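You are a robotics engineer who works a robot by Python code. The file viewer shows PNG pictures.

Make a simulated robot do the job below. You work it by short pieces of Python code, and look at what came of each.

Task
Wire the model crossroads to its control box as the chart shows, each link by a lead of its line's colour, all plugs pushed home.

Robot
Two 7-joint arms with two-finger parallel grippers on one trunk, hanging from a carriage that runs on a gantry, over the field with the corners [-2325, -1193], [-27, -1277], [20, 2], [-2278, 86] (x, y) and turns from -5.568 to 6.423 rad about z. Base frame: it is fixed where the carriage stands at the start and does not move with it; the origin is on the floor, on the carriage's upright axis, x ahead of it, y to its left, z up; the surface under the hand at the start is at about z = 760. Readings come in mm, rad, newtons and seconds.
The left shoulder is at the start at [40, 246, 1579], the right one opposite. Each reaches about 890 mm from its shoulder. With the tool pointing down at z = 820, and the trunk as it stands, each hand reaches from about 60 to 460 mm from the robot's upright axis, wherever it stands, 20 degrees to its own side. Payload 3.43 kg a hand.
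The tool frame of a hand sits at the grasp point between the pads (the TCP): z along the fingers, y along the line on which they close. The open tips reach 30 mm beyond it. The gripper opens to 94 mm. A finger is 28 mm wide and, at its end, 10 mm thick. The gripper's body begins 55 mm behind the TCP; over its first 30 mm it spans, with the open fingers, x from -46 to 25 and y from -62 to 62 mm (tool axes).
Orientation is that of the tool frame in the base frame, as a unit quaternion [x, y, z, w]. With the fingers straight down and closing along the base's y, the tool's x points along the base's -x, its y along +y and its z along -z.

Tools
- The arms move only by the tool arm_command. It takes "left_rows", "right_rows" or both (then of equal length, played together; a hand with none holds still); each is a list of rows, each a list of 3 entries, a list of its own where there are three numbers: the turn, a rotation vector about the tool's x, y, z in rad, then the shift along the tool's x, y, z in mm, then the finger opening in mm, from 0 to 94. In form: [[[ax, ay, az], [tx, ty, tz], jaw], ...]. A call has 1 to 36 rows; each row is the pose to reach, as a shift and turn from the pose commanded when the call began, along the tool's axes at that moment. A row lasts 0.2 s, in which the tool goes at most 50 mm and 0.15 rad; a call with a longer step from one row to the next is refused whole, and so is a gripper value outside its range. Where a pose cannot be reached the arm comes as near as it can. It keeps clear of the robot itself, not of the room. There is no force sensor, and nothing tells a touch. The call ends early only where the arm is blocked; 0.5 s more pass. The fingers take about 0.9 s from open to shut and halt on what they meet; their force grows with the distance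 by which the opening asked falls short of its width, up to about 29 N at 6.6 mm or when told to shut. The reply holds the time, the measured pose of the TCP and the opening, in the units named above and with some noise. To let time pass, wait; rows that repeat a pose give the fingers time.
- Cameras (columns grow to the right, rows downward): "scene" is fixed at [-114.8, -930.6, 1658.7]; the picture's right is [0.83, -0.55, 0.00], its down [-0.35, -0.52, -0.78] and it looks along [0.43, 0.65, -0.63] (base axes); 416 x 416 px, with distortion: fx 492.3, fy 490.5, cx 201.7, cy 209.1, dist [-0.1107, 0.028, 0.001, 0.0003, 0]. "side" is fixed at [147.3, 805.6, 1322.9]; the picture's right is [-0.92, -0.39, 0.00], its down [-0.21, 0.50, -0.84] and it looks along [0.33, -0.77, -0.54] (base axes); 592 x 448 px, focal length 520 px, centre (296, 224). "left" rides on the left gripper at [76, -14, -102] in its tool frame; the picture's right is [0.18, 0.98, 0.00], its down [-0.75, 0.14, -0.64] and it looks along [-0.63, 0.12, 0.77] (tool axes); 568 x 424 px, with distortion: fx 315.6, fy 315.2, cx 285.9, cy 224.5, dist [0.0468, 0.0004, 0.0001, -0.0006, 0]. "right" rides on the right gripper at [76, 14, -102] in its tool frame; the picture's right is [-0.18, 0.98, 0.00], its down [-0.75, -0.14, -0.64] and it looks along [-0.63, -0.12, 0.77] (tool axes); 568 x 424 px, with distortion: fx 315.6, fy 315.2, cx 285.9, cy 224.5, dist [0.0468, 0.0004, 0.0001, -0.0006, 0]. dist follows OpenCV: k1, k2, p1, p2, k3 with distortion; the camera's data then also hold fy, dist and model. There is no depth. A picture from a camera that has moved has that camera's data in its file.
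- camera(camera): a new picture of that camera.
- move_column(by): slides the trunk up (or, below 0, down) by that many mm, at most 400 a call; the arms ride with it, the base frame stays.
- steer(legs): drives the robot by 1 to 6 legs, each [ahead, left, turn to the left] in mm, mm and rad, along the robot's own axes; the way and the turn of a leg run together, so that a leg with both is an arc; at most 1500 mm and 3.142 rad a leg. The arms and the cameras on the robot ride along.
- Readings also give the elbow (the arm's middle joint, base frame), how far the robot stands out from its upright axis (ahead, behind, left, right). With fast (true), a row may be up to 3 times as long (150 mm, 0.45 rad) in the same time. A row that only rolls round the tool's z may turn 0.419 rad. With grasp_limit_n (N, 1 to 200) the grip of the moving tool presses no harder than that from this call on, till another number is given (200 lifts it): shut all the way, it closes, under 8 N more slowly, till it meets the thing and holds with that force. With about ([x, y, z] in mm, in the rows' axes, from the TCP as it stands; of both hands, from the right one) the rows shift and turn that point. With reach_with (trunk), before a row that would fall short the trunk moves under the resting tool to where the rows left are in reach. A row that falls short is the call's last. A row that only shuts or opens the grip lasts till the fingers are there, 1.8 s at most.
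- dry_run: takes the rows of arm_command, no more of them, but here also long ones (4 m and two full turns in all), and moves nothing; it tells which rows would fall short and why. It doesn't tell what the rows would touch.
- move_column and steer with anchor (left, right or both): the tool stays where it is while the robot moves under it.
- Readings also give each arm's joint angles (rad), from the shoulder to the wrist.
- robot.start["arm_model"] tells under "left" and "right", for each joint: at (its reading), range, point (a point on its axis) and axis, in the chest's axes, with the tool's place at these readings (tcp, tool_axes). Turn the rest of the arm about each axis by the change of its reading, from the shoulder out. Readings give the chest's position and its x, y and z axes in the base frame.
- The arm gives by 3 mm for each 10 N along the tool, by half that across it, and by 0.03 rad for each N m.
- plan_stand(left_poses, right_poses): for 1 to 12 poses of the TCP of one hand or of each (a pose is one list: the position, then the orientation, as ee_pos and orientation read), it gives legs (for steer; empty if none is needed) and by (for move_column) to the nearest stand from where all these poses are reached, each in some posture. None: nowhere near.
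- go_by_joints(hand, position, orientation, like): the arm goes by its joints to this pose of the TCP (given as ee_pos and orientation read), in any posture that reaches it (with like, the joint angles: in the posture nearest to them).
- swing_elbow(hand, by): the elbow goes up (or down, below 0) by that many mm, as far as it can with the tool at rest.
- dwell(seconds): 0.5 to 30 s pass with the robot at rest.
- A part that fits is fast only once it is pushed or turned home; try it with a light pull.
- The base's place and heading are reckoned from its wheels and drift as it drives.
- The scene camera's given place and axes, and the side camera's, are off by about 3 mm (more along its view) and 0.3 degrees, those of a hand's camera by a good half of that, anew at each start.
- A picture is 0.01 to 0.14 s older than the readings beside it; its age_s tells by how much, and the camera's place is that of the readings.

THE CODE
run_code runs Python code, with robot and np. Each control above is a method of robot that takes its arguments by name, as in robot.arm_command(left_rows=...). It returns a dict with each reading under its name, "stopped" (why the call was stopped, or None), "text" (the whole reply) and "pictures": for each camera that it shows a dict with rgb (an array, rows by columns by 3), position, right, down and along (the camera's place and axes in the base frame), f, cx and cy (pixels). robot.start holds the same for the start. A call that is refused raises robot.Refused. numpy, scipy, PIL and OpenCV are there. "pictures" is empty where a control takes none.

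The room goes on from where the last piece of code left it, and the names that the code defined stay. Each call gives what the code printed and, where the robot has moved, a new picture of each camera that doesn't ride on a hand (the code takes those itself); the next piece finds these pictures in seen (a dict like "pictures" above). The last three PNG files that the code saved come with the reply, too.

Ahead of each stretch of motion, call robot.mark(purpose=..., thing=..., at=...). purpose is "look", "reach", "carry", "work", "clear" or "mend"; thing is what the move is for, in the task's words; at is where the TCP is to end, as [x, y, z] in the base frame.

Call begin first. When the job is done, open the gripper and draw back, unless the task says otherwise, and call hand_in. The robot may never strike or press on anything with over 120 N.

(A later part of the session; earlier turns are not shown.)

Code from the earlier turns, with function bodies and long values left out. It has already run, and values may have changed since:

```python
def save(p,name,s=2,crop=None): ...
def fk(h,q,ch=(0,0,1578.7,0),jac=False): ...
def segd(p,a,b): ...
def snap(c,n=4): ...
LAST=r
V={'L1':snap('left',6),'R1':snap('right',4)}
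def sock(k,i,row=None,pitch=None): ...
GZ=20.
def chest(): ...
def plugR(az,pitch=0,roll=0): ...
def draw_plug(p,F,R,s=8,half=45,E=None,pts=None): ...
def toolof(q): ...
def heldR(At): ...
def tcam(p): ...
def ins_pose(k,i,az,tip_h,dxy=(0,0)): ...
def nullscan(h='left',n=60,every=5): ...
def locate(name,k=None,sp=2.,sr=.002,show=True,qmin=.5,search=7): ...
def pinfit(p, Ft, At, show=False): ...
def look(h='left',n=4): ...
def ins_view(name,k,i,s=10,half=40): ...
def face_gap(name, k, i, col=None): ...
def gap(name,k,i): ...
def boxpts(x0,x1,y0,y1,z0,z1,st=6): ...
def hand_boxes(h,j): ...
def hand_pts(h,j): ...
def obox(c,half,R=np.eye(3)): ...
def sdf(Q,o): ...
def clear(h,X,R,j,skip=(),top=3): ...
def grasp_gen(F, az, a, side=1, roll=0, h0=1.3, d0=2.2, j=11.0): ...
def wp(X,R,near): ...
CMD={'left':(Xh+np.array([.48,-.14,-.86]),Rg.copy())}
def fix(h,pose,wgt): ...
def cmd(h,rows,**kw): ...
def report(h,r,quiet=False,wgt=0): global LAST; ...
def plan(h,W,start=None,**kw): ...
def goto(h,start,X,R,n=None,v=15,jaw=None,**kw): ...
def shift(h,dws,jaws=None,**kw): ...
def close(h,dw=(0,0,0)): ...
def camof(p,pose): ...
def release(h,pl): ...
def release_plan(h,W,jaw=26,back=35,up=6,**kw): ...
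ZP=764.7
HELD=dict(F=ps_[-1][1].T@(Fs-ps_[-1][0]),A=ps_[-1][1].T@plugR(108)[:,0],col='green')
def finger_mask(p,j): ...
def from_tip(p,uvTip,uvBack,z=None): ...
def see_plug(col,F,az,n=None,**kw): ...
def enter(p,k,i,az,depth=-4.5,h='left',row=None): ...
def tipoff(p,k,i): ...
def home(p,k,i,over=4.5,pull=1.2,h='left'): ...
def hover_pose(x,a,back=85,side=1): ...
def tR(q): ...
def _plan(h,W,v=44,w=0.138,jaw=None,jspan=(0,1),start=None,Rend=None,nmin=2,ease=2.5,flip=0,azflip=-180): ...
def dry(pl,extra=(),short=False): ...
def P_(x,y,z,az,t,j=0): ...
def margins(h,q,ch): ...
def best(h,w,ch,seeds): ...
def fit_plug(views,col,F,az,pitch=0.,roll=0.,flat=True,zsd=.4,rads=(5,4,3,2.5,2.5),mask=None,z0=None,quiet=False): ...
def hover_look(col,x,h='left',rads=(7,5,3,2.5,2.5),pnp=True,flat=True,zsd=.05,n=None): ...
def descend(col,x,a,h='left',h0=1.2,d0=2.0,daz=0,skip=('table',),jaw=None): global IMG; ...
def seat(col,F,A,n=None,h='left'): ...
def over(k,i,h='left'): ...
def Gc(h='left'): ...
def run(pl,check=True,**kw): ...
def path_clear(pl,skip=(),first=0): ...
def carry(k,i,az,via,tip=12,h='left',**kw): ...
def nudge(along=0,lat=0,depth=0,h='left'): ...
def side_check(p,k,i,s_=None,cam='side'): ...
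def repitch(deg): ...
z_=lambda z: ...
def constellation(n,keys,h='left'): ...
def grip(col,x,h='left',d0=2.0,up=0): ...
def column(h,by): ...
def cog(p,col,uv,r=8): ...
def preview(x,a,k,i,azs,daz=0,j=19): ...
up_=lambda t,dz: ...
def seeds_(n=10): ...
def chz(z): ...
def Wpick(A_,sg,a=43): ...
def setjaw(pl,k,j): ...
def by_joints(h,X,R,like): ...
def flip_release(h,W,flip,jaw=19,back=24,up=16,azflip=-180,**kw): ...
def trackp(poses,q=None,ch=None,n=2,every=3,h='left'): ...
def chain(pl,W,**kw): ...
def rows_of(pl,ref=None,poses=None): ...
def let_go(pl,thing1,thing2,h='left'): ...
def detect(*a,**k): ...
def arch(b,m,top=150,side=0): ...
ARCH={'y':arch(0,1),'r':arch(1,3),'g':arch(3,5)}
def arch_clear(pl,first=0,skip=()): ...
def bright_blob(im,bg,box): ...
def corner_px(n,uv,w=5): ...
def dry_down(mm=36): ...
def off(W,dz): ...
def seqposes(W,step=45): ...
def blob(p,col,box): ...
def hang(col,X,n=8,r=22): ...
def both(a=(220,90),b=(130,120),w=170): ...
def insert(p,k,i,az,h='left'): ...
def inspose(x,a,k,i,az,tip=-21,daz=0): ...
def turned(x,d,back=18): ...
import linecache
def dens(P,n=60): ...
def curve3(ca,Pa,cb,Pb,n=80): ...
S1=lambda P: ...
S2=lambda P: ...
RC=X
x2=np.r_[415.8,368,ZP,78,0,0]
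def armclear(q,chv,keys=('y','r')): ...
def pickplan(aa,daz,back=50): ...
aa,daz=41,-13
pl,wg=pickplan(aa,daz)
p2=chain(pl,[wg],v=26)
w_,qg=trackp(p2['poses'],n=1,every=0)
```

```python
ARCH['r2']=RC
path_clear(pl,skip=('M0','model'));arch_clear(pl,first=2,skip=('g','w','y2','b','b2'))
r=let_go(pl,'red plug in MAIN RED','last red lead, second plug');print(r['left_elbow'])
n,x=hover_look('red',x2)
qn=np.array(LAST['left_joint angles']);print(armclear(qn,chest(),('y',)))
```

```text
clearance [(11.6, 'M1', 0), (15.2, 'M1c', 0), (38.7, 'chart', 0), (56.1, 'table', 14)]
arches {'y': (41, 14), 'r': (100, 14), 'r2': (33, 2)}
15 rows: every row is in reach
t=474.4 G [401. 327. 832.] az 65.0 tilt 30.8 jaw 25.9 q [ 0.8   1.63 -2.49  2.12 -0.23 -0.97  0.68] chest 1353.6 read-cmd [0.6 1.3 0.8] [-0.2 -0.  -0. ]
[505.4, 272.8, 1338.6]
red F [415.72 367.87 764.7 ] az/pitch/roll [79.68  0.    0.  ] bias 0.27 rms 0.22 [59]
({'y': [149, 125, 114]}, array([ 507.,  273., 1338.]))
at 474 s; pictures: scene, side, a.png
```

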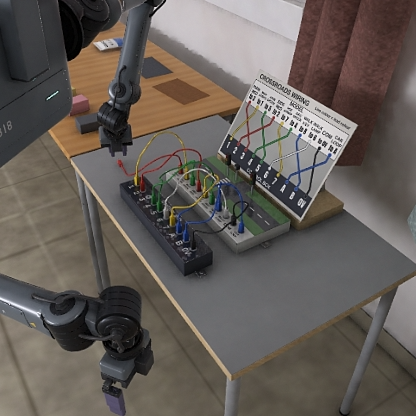

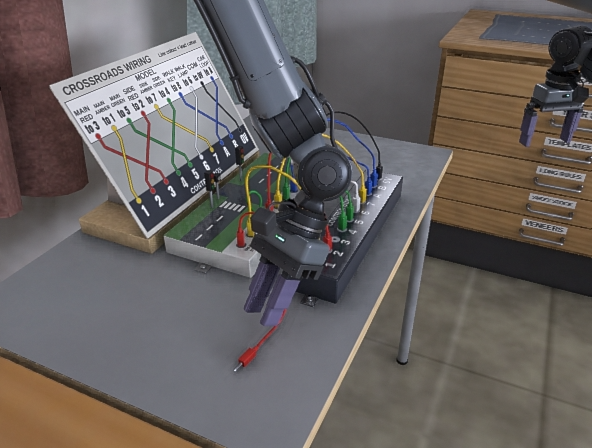

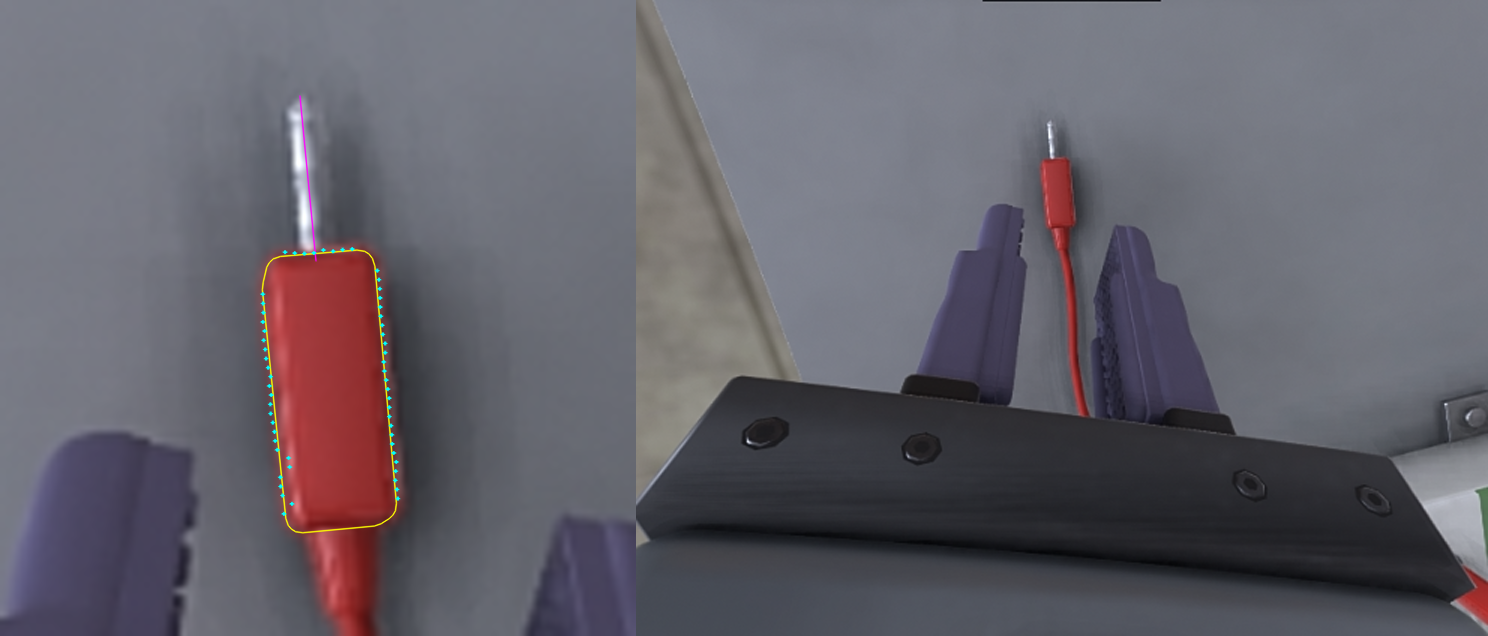

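```python
xa=turned(x,-13.5)
Xg,Rg=grasp_gen(xa[:3],xa[3],aa,h0=1.3,d0=2.4);w_=wp(Xg,Rg,66);G=np.array(w_[:3]);G0=Gc()
pl=plan('left',[(*(G+(G0-G)*.2+[0,0,2]),w_[3],w_[4]-2),w_],Rend=Rg,v=26);path_clear(pl,skip=('table',));arch_clear(pl,skip=('g','w','y2','b','b2'))
w__,qg=trackp(pl['poses'],n=1,every=0);print(armclear(qg,chest(),('y',)))
robot.mark(purpose='reach',thing='last red lead, second plug',at=[float(a) for a in Xg])
run(pl)
n=look();ph=camof(V[n],CMD['left']);x3,E=fit_plug([ph],'red',x[:3].copy(),x[3],zsd=.05,mask=finger_mask(V[n],26),rads=(6,4,3,2.5,2.5))
xz,_=fit_plug([ph],'red',x3[:3].copy(),x3[3],zsd=5,mask=finger_mask(V[n],26),rads=(3,2.5,2.5))
IMG=draw_plug(ph,x3[:3],plugR(*x3[3:]),s=5,half=60,E=E[0]);save(IMG,'a.png',1.2)
s2=snap('side',4);save(s2,'b.png',5,(200,180,360,400))
```

```text
clearance [(38.0, 'B0c', 4), (43.0, 'B0', 4), (50.6, 'box', 4)]
arches {'y': (8, 4), 'r': (54, 4), 'r2': (11, 4)}
({'y': [53, 53, 80]}, array([ 523.,  214., 1242.]))
5 rows: every row is in reach
t=475.8 G [411. 348. 776.] az 66.5 tilt 40.8 jaw 25.9 q [ 0.51  1.3  -2.2   1.87 -0.67 -0.98  1.24] chest 1349.2 read-cmd [-1.1 -0.5 -0.8] [-0.3 -0.1  0.4]
red F [417.03 370.22 764.7 ] az/pitch/roll [80. -0. -0.] bias -0.18 rms 0.20 [75]
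red F [417.39 370.69 762.63] az/pitch/roll [80.03 -0.   -0.  ] bias -0.09 rms 0.22 [73]
at 476 s; pictures: scene, side, a.png, b.png
```

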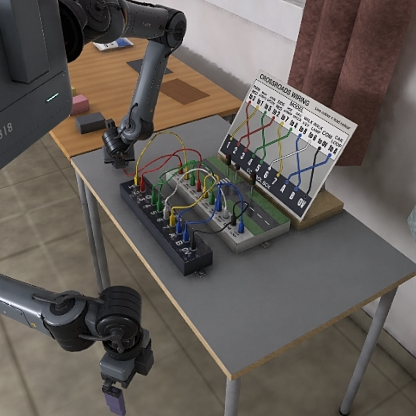

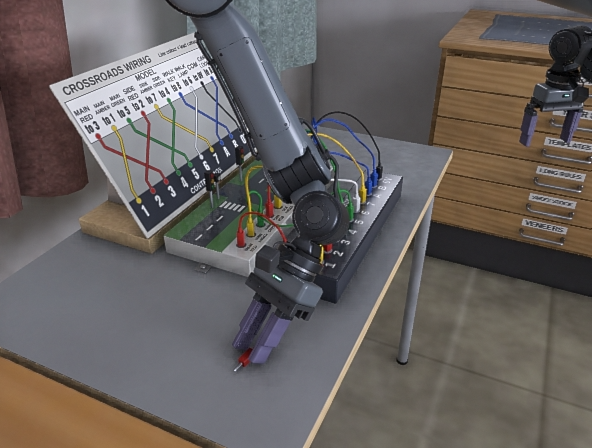

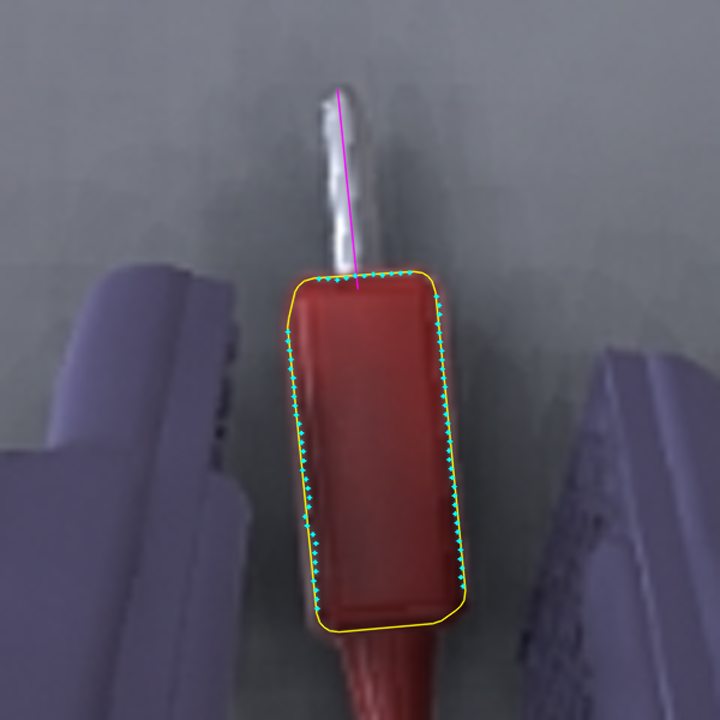

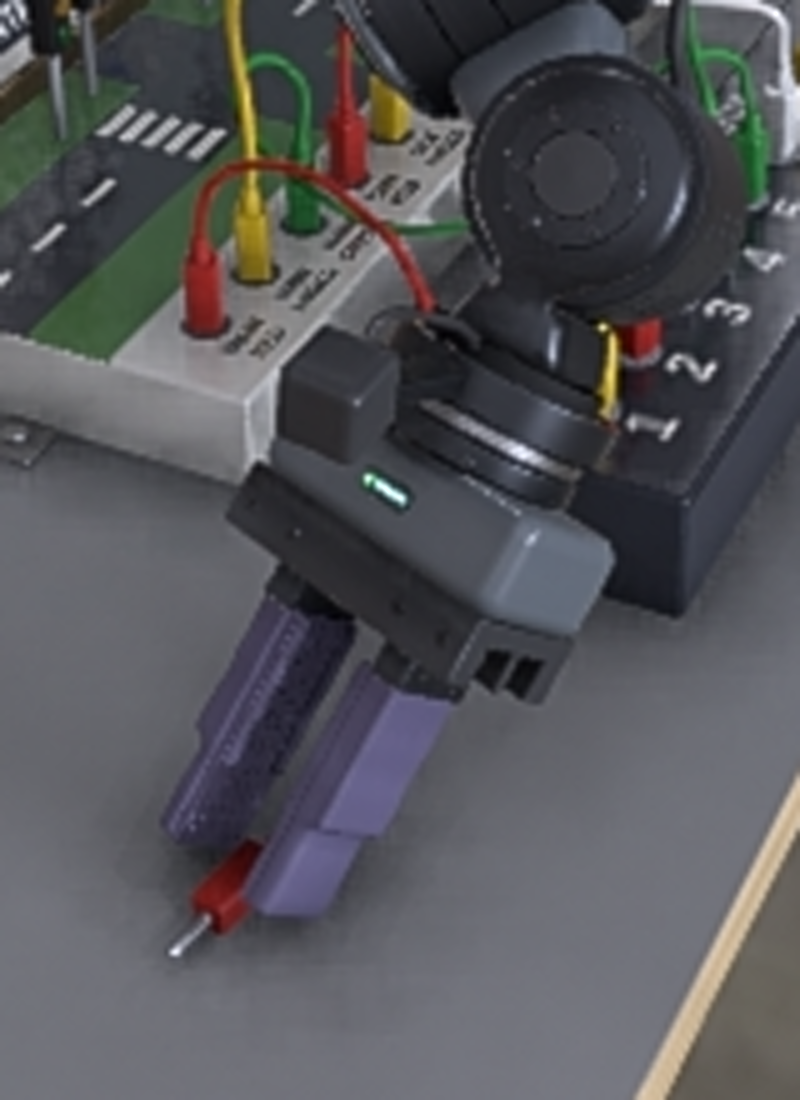

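```python
n=grip('red',x3,d0=2.8)
dz=215;azb=172
X,R,wi=ins_pose('B',2,azb,-21);print(np.round(wi))
for az in(166,172,178):print(az,clear('left',*ins_pose('B',2,az,-16)[:2],19,skip=('box',)))
W=[(418,265,1018,85,17),(402,165,1022,125,-22),(364,95,962,160,wi[4]+3),(362,89,892,azb,wi[4])]
pl=plan('left',off(W+[wi],-dz),v=34);dry(pl)
for X,R,j in pl['poses'][::2]:
    X=X+[0,0,dz];Fw=X+R@HELD['F'];Aw=R@HELD['A'];e=Fw-38*Aw;b=sock('M',0)+[0,0,38];d=b-e;L=np.linalg.norm(d);ang=np.arccos(-Aw@d/L);ang2=np.arccos(-d[2]/L)
    print((X+GZ*R[:,2]).round(),'tip',(Fw+16*Aw).round(),'need %.0f'%(L+15*(ang-np.sin(ang))+15*(ang2-np.sin(ang2))))
arch_clear(dict(h='left',poses=[(X+[0,0,dz],R,11) for X,R,j in pl['poses']]))
```

```text
t=476.6 G [413. 349. 775.] az 66.6 tilt 40.8 jaw 10.8 q [ 0.51  1.31 -2.21  1.87 -0.67 -0.98  1.23] chest 1349.2 read-cmd [ 0.4 -1.2 -1.9] [-0.2 -0.1  0.4]
seat [ 1.66 -0.07  0.  ] {'F': array([ 8.22, -0.07, 43.45]), 'A': array([0.75, 0.  , 0.66]), 'col': 'red'} tip corner behind face 4.5
[365.  90. 826. 172. -49.]
166 [(9.3, 'B1'), (10.2, 'B1c'), (11.0, 'B3')]
172 [(10.4, 'B1'), (11.1, 'B3'), (12.8, 'B1c')]
178 [(11.2, 'B1'), (11.4, 'B3'), (14.3, 'B1c')]
23 rows: every row is in reach
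[414. 346. 994.] tip [428. 380. 981.] need 263
[ 417.  308. 1008.] tip [426. 341. 988.] need 247
[ 418.  267. 1018.] tip [421. 296. 992.] need 237
[ 416.  234. 1020.] tip [414. 258. 988.] need 233
[ 412.  207. 1021.] tip [407. 223. 986.] need 237
[ 406.  181. 1022.] tip [401. 190. 984.] need 243
[ 398.  153. 1020.] tip [396. 156. 981.] need 251
[ 382.  124. 1004.] tip [384. 122. 965.] need 253
[366.  99. 974.] tip [375.  95. 936.] need 245
[362.  90. 918.] tip [374.  88. 880.] need 214
[363.  89. 852.] tip [375.  87. 815.] need 187
[365.  90. 826.] tip [377.  88. 788.] need 181
arches {'y': (52, 22), 'r': (19, 19), 'g': (19, 20), 'w': (91, 22), 'y2': (115, 22), 'b': (151, 22), 'b2': (185, 22), 'r2': (91, 20)}
at 477 s; pictures: scene, side, a.png
```

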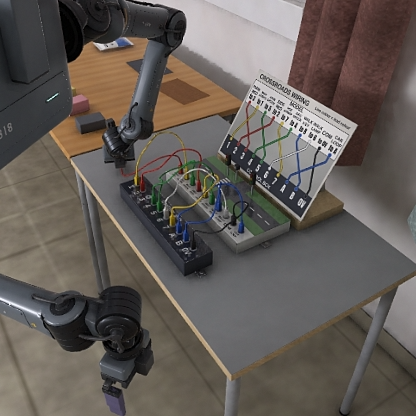

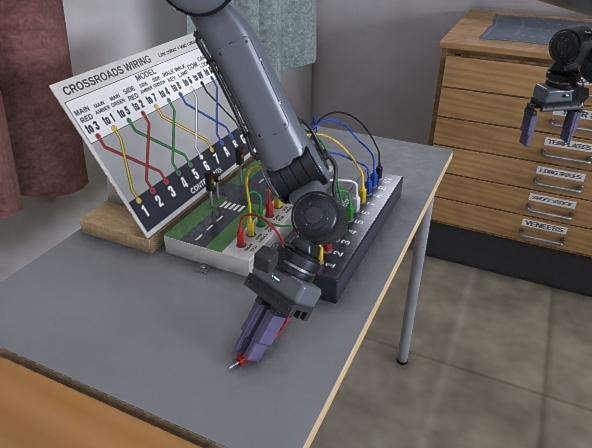

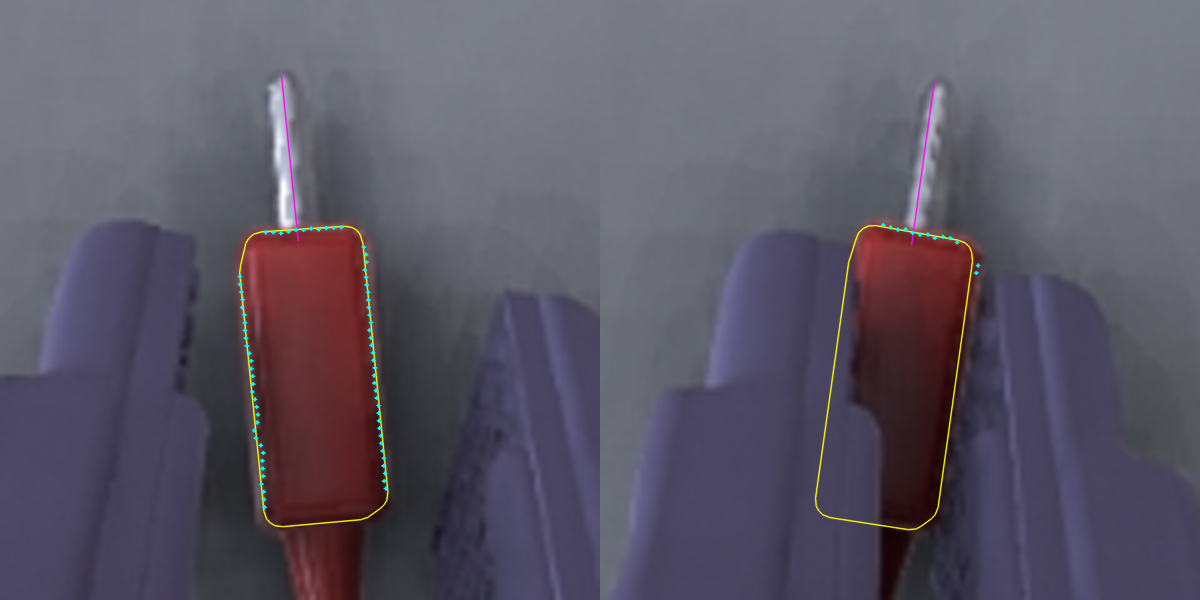

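```python
robot.mark(purpose='carry',thing='red lead to control box socket 3',at=[float(a) for a in ins_pose('B',2,azb,12)[0]])
column('left',dz)
pl=plan('left',W,v=34);path_clear(pl)
assert dry(chain(pl,[wi]))
r=run(pl);print(r['left_elbow'])
n=look('left');p=locate(n,qmin=.6);print('pnp-cmd',toolof(p)[0]-CMD['left'][0])
save(V[n],'a.png',2);save(both((220,130),(100,100)),'b.png',1)
```

```text
chest moved 215.2
t=479.8 G [413. 349. 989.] az 66.5 tilt 40.9 jaw 10.8 q [ 0.47  1.31 -2.16  1.87 -0.66 -0.98  1.21] chest 1564.4 read-cmd [ 0.1 -1.7 -2.9] [-0.1 -0.2  0.3]
clearance [(34.6, 'B1c', 20), (36.0, 'B3c', 20), (41.7, 'B1', 20), (117.5, 'B0c', 16)]
26 rows: every row is in reach
21 rows: every row is in reach
t=484.4 G [362.  89. 890.] az 171.9 tilt -49.0 jaw 10.8 q [-0.59  0.47 -0.94  1.39  1.29 -0.46  1.08] chest 1566.8 read-cmd [ 0.4  0.5 -1.5] [-0.1  0.  -0.1]
[257.3, 270.0, 1295.5]
L182 B2  corr [ 0.23 -0.26  0.37] [-0. -0. -0.] rms 0.00
pnp-cmd [ 0.6   0.19 -1.07]
at 484 s; pictures: scene, side, a.png, b.png
```

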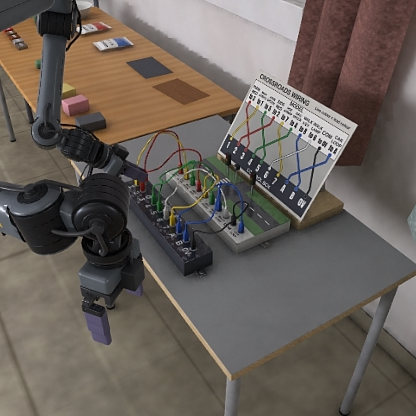

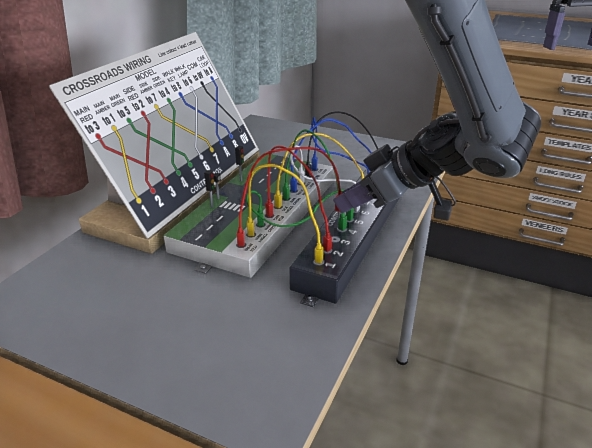

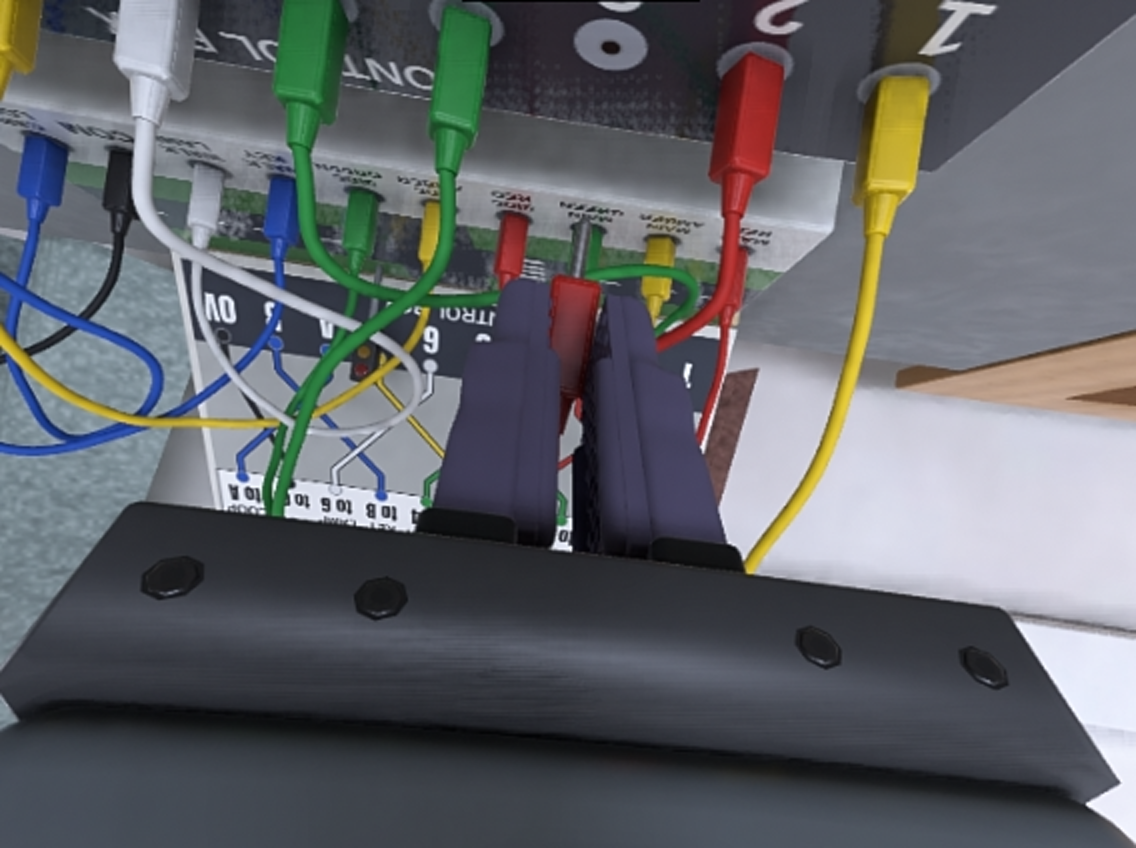

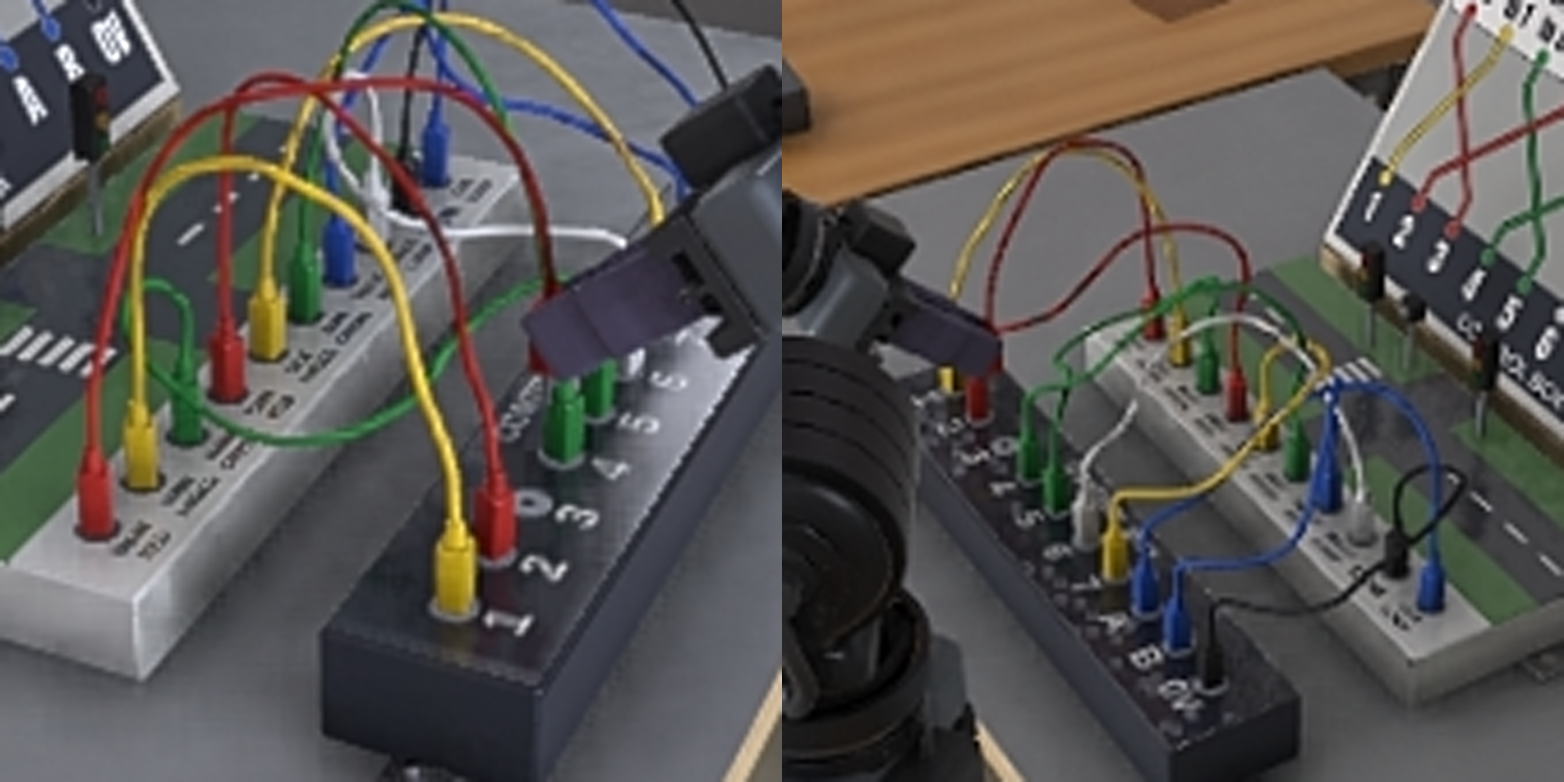

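```python
fix('left',toolof(p),.7)
n,p=carry('B',2,azb,[],tip=13,v=22)
save(np.vstack([side_check(p,'B',2),side_check(p,'B',2,cam='scene')]),'b.png',.9)
```

```text
at home [(10.4, 'B1'), (11.1, 'B3'), (12.8, 'B1c')]
clearance [(16.1, 'B1', 3), (18.0, 'B1c', 3), (20.1, 'B3', 3), (21.0, 'B3c', 2)]
4 rows: every row is in reach
t=485.5 G [366.  89. 861.] az 171.9 tilt -49.0 jaw 10.8 q [-0.58  0.39 -0.85  1.25  1.19 -0.38  1.13] chest 1566.5 read-cmd [ 1.3 -0.6  0.9] [-0.2  0.  -0.1]
L183 B2  corr [-0.14  0.12 -0.3 ] [0. 0. 0.] rms 0.00
pnp-cmd [ 1.06 -0.45  0.56]
tip - socket [ 1.11 -0.67 13.62] lean deg [-0.02 -0.17]
mm per zoomed px 0.108
mm per zoomed px 0.177
at 486 s; pictures: scene, side, a.png, b.png
```

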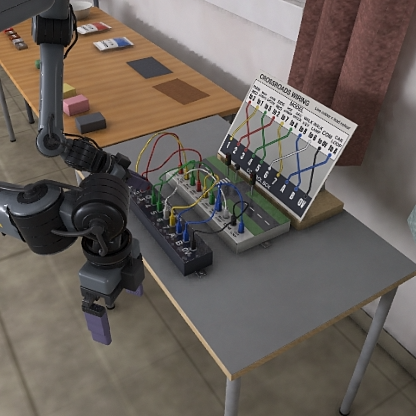

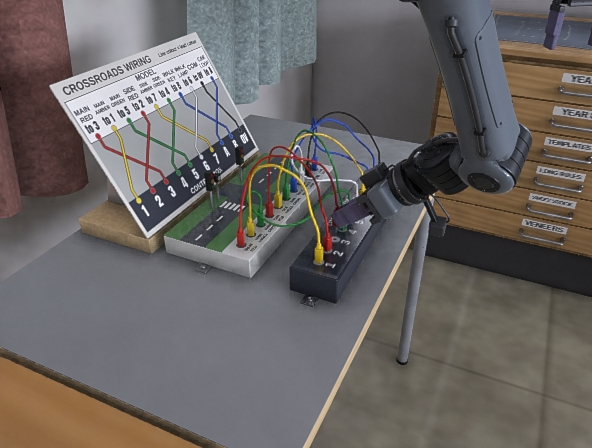

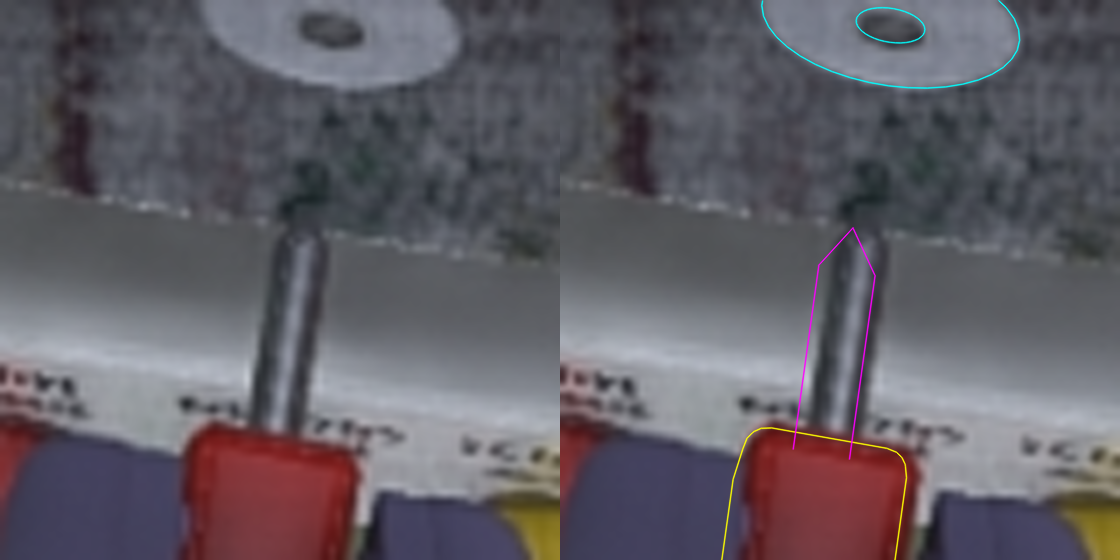

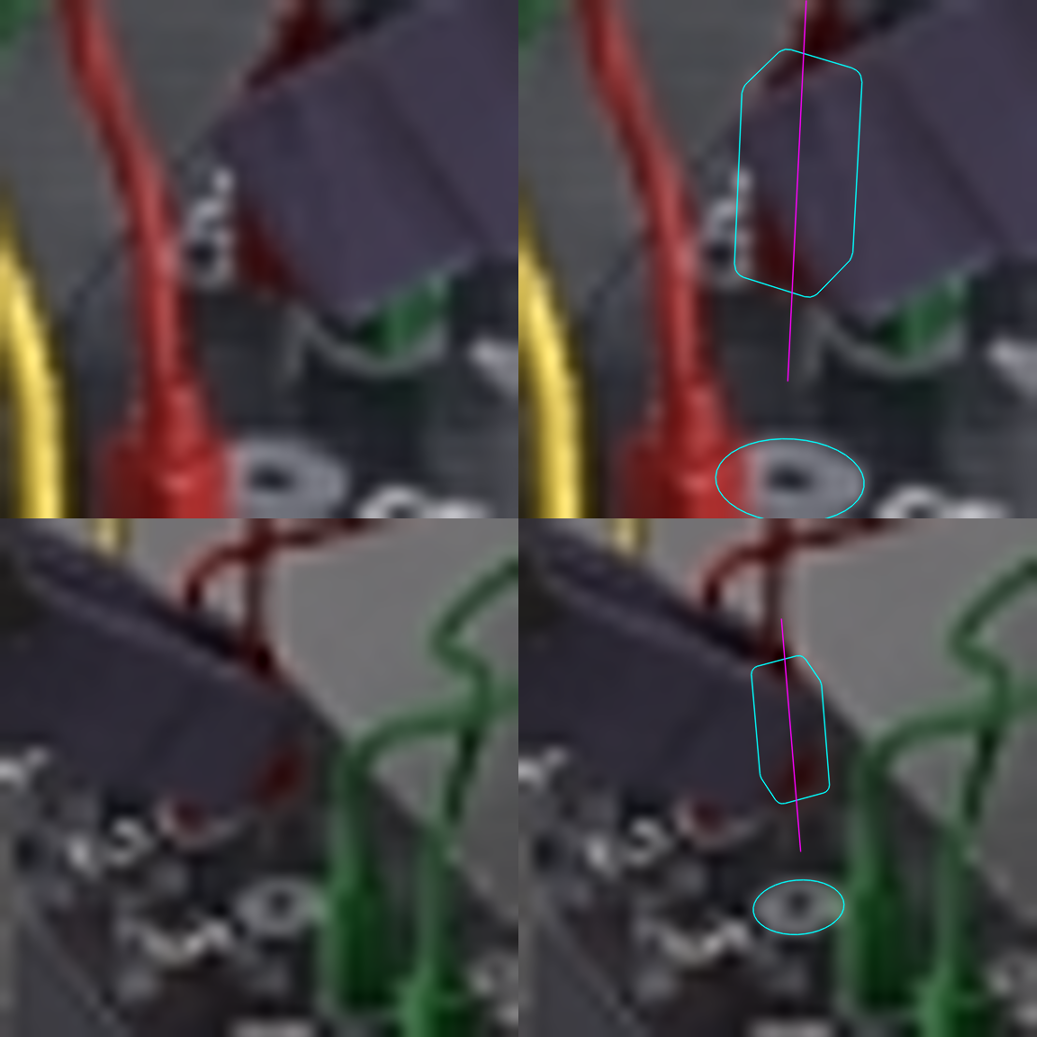

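```python
nudge(.35,.85,-2.3)
a=ins_view(n,'B',2,s=7);s2=snap('side',12);s2b=dict(s2);s2b['rgb']=(255*(s2['rgb']/255.)**.55).astype(np.uint8);s1=snap('scene',12);s1b=dict(s1);s1b['rgb']=(255*(s1['rgb']/255.)**.55).astype(np.uint8)
save(np.vstack([side_check(p,'B',2,s_=s2b)[:,:1120],a[:,:1120]]),'a.png',1);save(side_check(p,'B',2,s_=s1b),'b.png',1)
```

```text
tip - socket [-0.94  0.3  14.01] lean deg [-0.02 -0.17]
mm per zoomed px 0.108
mm per zoomed px 0.177
at 486 s; pictures: a.png, b.png
```

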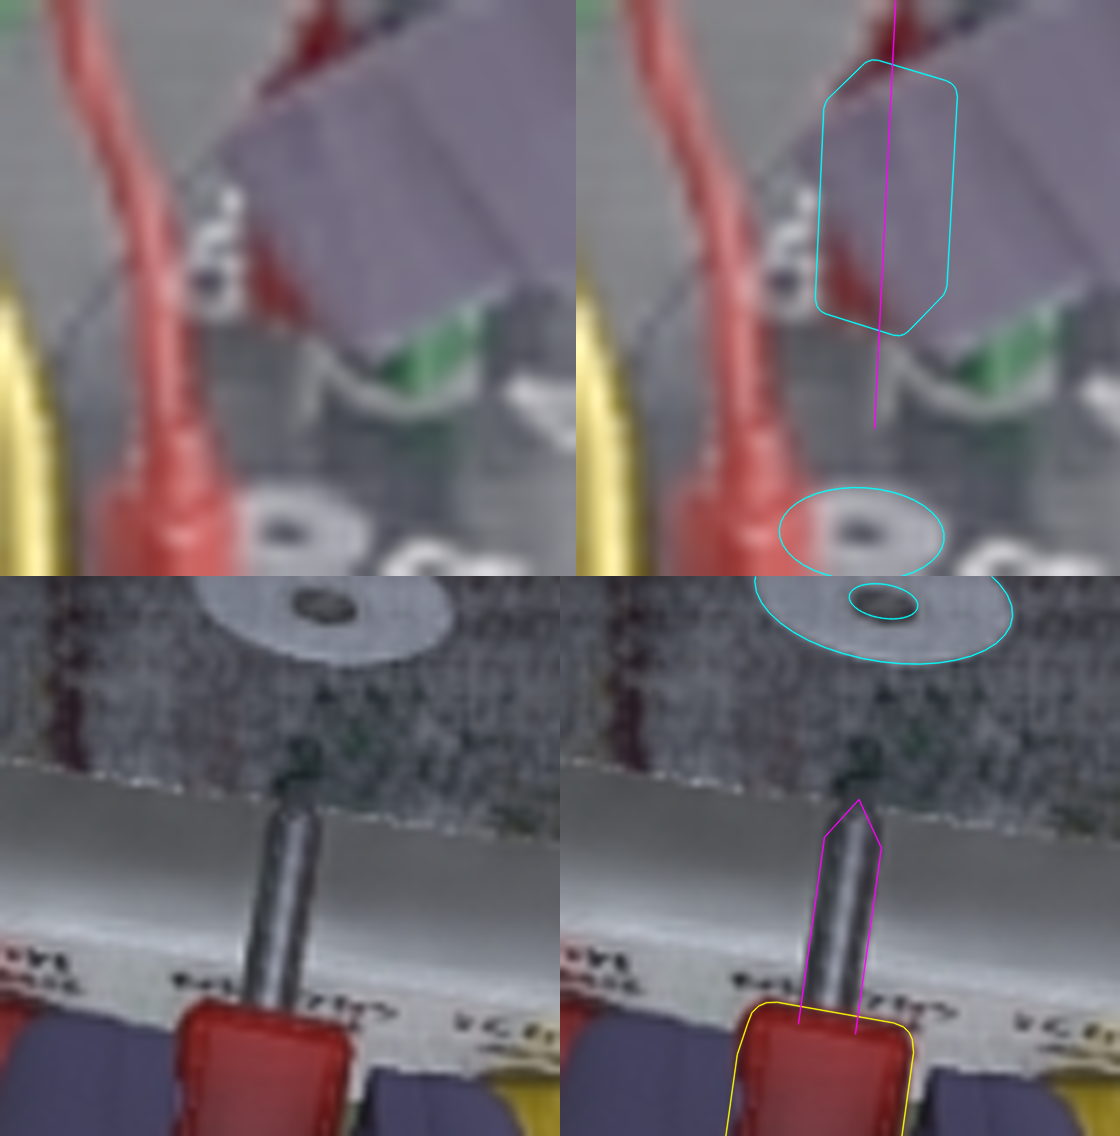

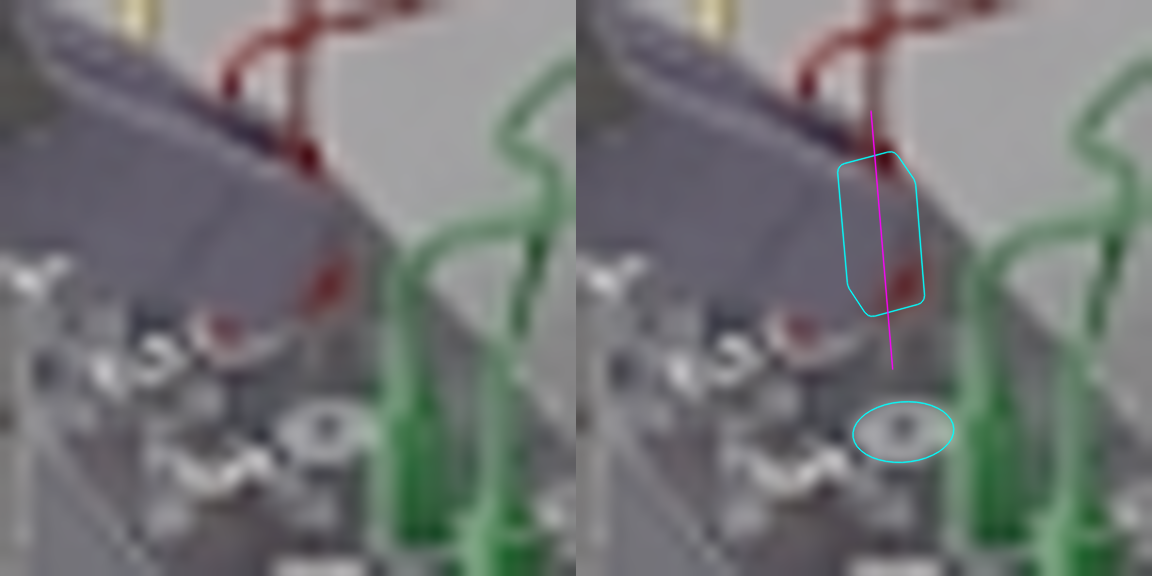

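```python
n,p=insert(p,'B',2,azb)
n8=look(n=8);im=V[n8]['rgb'][70:230,100:480];save((255*(im/255.)**.7).astype(np.uint8),'b.png',4.5)
```

```text
8 rows: every row is in reach
t=486.8 G [368.  89. 844.] az 171.9 tilt -49.0 jaw 10.8 q [-0.55  0.35 -0.84  1.15  1.16 -0.35  1.18] chest 1566.5 read-cmd [ 0.8 -0.6  1.9] [-0.1 -0.  -0.1]
L184 B2  corr [-0.12  0.36 -0.37] [0. 0. 0.] rms 0.00
tip - socket [ 0.24 -0.04 -3.14] lean deg [0.03 0.01]
t=488.0 G [368.  89. 830.] az 172.0 tilt -49.8 jaw 10.8 q [-0.52  0.3  -0.83  1.04  1.15 -0.31  1.22] chest 1566.8 read-cmd [1.  0.1 5.7] [-0.2 -0.8 -0. ]
no sockets
tip - socket [  1.53   0.07 -15.96] lean deg [ 0.77 -0.18]
profile -1.5:66,33,38 -1.2:51,18,22 -0.9:54,23,28 -0.6:66,38,44 -0.3:70,47,53 0.0:69,48,54 0.3:71,48,55 0.6:76,48,53 0.9:76,39,43 1.2:77,30,32 1.5:81,25,27 1.8:83,23,25
t=488.7 G [368.  90. 830.] az 171.9 tilt -49.2 jaw 10.8 q [-0.52  0.32 -0.83  1.07  1.14 -0.33  1.21] chest 1567.2 read-cmd [ 1.   0.8 -0.1] [-0.2 -0.2 -0.1]
no sockets
tip - socket [  1.03   0.87 -16.22] lean deg [ 0.19 -0.1 ]
profile -1.5:49,17,22 -1.2:58,29,35 -0.9:66,41,48 -0.6:68,47,54 -0.3:67,48,55 0.0:72,51,56 0.3:78,50,55 0.6:76,38,42 0.9:76,29,31 1.2:81,25,27 1.5:84,24,26 1.8:90,30,32
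rose under the pull -0.26
at 489 s; pictures: scene, side, a.png, b.png
```

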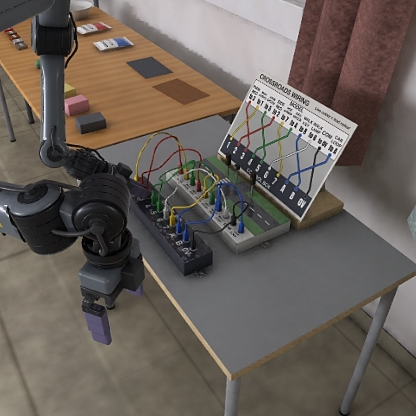

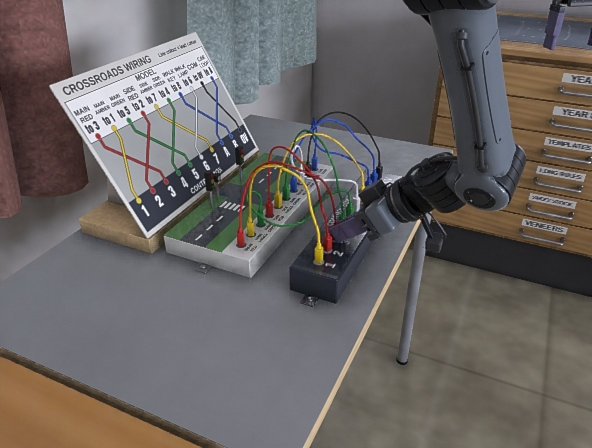

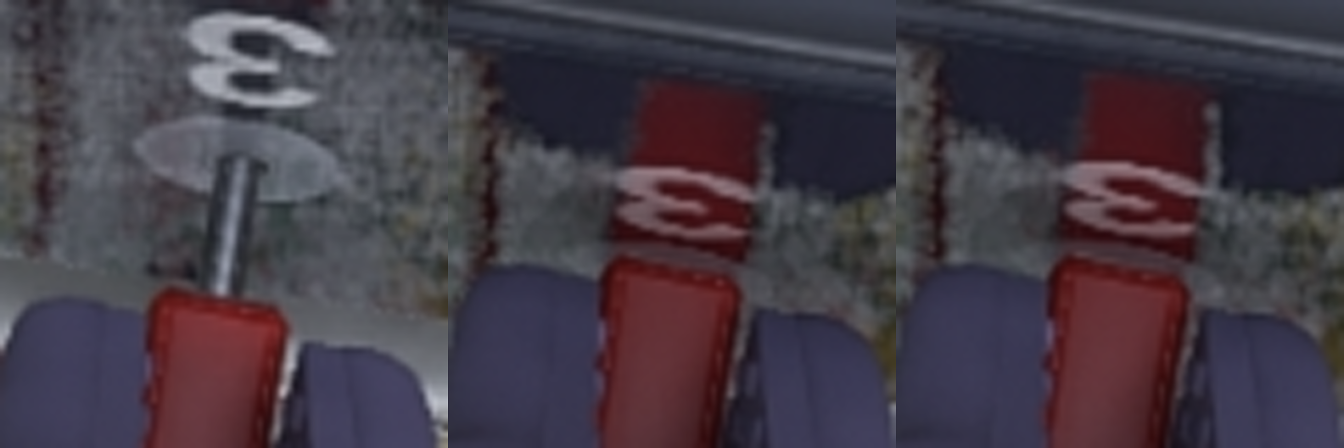

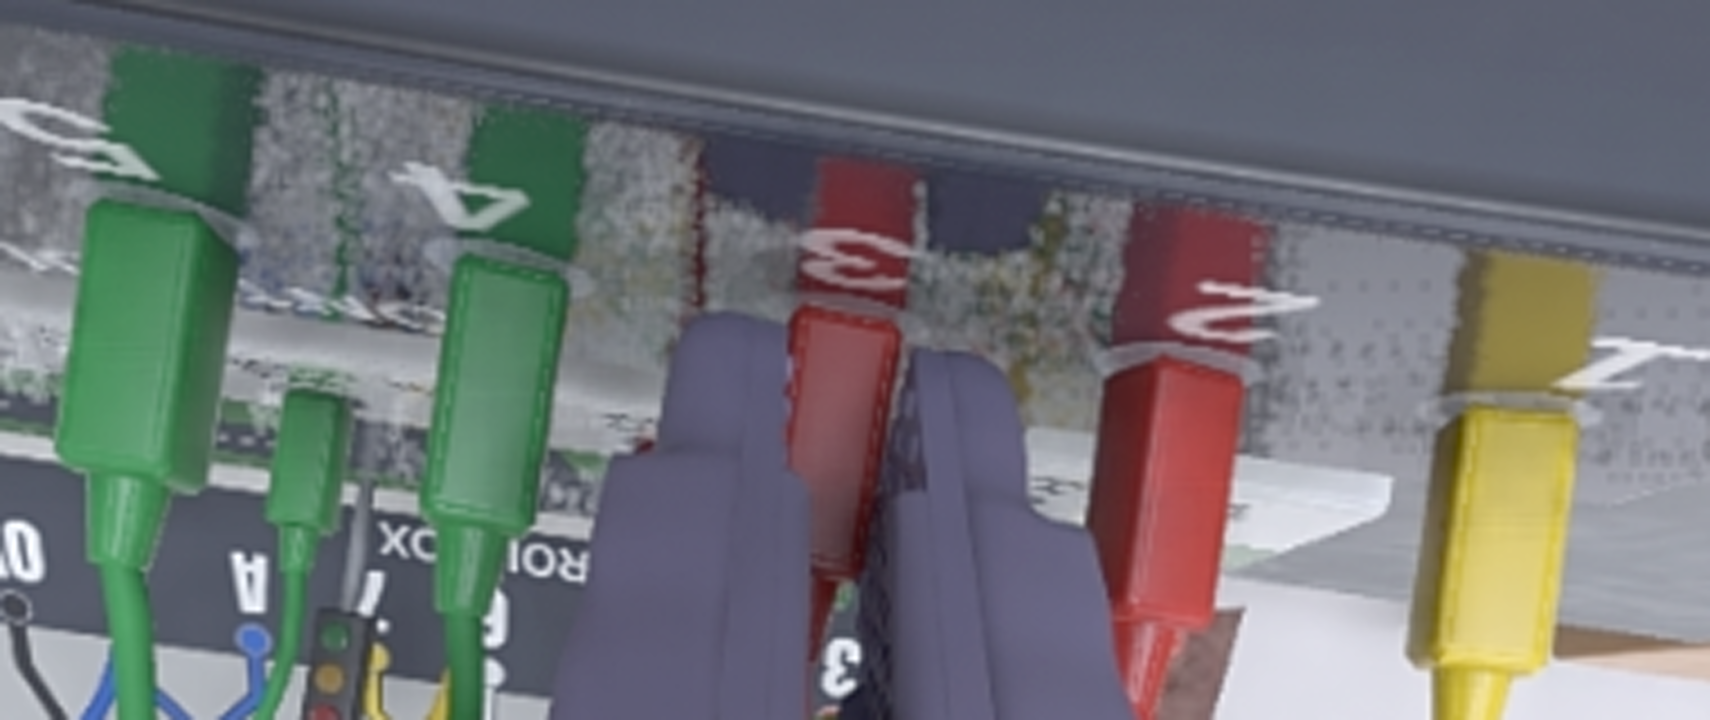

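```python
pl=release_plan('left',[(300,88,915,174,-45)],jaw=19,back=26,up=12,v=30)
m=len(pl['poses']);js=np.interp(np.arange(m),[2,m-1],[19,80]);pl['poses']=[(X,R,float(j)) for (X,R,_),j in zip(pl['poses'],js)]
path_clear(pl,skip=('B2',));arch_clear(pl);print([(X+GZ*R[:,2]).round().tolist()+[round(j)] for X,R,j in pl['poses']])
print([clear('left',X,R,j,top=2) for X,R,j in pl['poses']])
ok=dry(pl)
```

```text
clearance [(8.8, 'box', 0), (10.8, 'B1', 0), (11.0, 'B3', 0), (13.8, 'B1c', 1)]
arches {'y': (49, 0), 'r': (18, 1), 'g': (16, 0), 'w': (88, 0), 'y2': (114, 6), 'b': (151, 6), 'b2': (184, 6), 'r2': (87, 0)}
[[364.0, 90.0, 835.0, 19], [356.0, 91.0, 847.0, 19], [343.0, 92.0, 866.0, 19], [328.0, 91.0, 884.0, 34], [313.0, 90.0, 902.0, 50], [303.0, 89.0, 912.0, 65], [300.0, 88.0, 915.0, 80]]
[[(2.6, 'B2'), (5.4, 'B2c')], [(6.3, 'B2c'), (8.1, 'B2')], [(25.2, 'B2c'), (27.2, 'B1c')], [(47.4, 'B1c'), (49.4, 'B2c')], [(69.2, 'B1c'), (72.3, 'B2c')], [(82.9, 'B1c'), (86.6, 'B3c')], [(87.3, 'B1c'), (90.5, 'B0c')]]
7 rows: every row is in reach
at 489 s; pictures: scene, side
```

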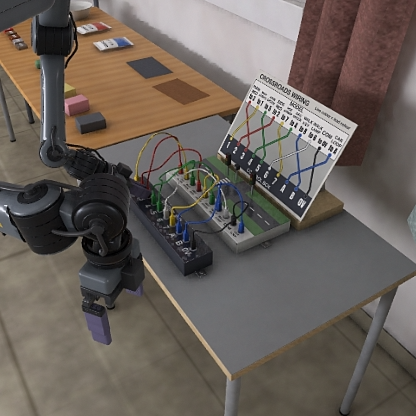

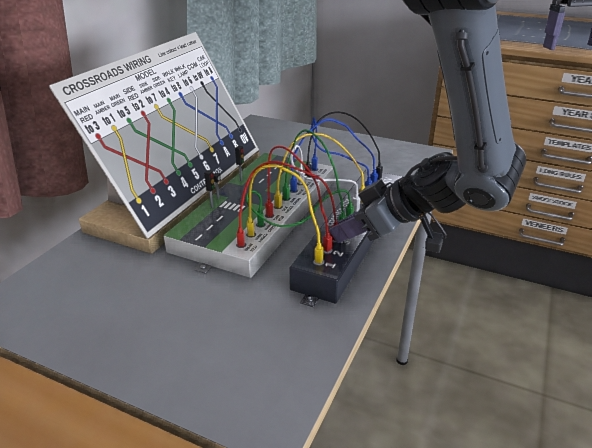

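```python
pl=release_plan('left',[(305,84,910,173,-46),(272,70,955,174,-40)],jaw=19,back=26,up=12,v=30)
m=len(pl['poses']);js=np.interp(np.arange(m),[2,m-1],[19,90]);pl['poses']=[(X,R,float(j)) for (X,R,_),j in zip(pl['poses'],js)]
path_clear(pl,skip=('B2',))
r=let_go(pl,'red plug in socket 3',None)
n=look(n=10);save(V[n],'a.png',3)
s2=snap('side',10);s1=snap('scene',10);save(s2,'b.png',6,(160,90,420,310));save(s1,'c.png',6,(100,70,350,290))
```

```text
clearance [(9.6, 'box', 0), (10.6, 'B1', 0), (11.3, 'B3', 0), (14.3, 'B1c', 1)]
8 rows: every row is in reach
t=491.6 G [271.  69. 954.] az 174.3 tilt -40.3 jaw 90.4 q [-0.88  0.3  -0.74  1.78  1.27 -0.38  0.7 ] chest 1566.5 read-cmd [-1.  -0.6 -0.8] [ 0.  -0.3  0.3]
at 492 s; pictures: scene, side, a.png, b.png, c.png
```

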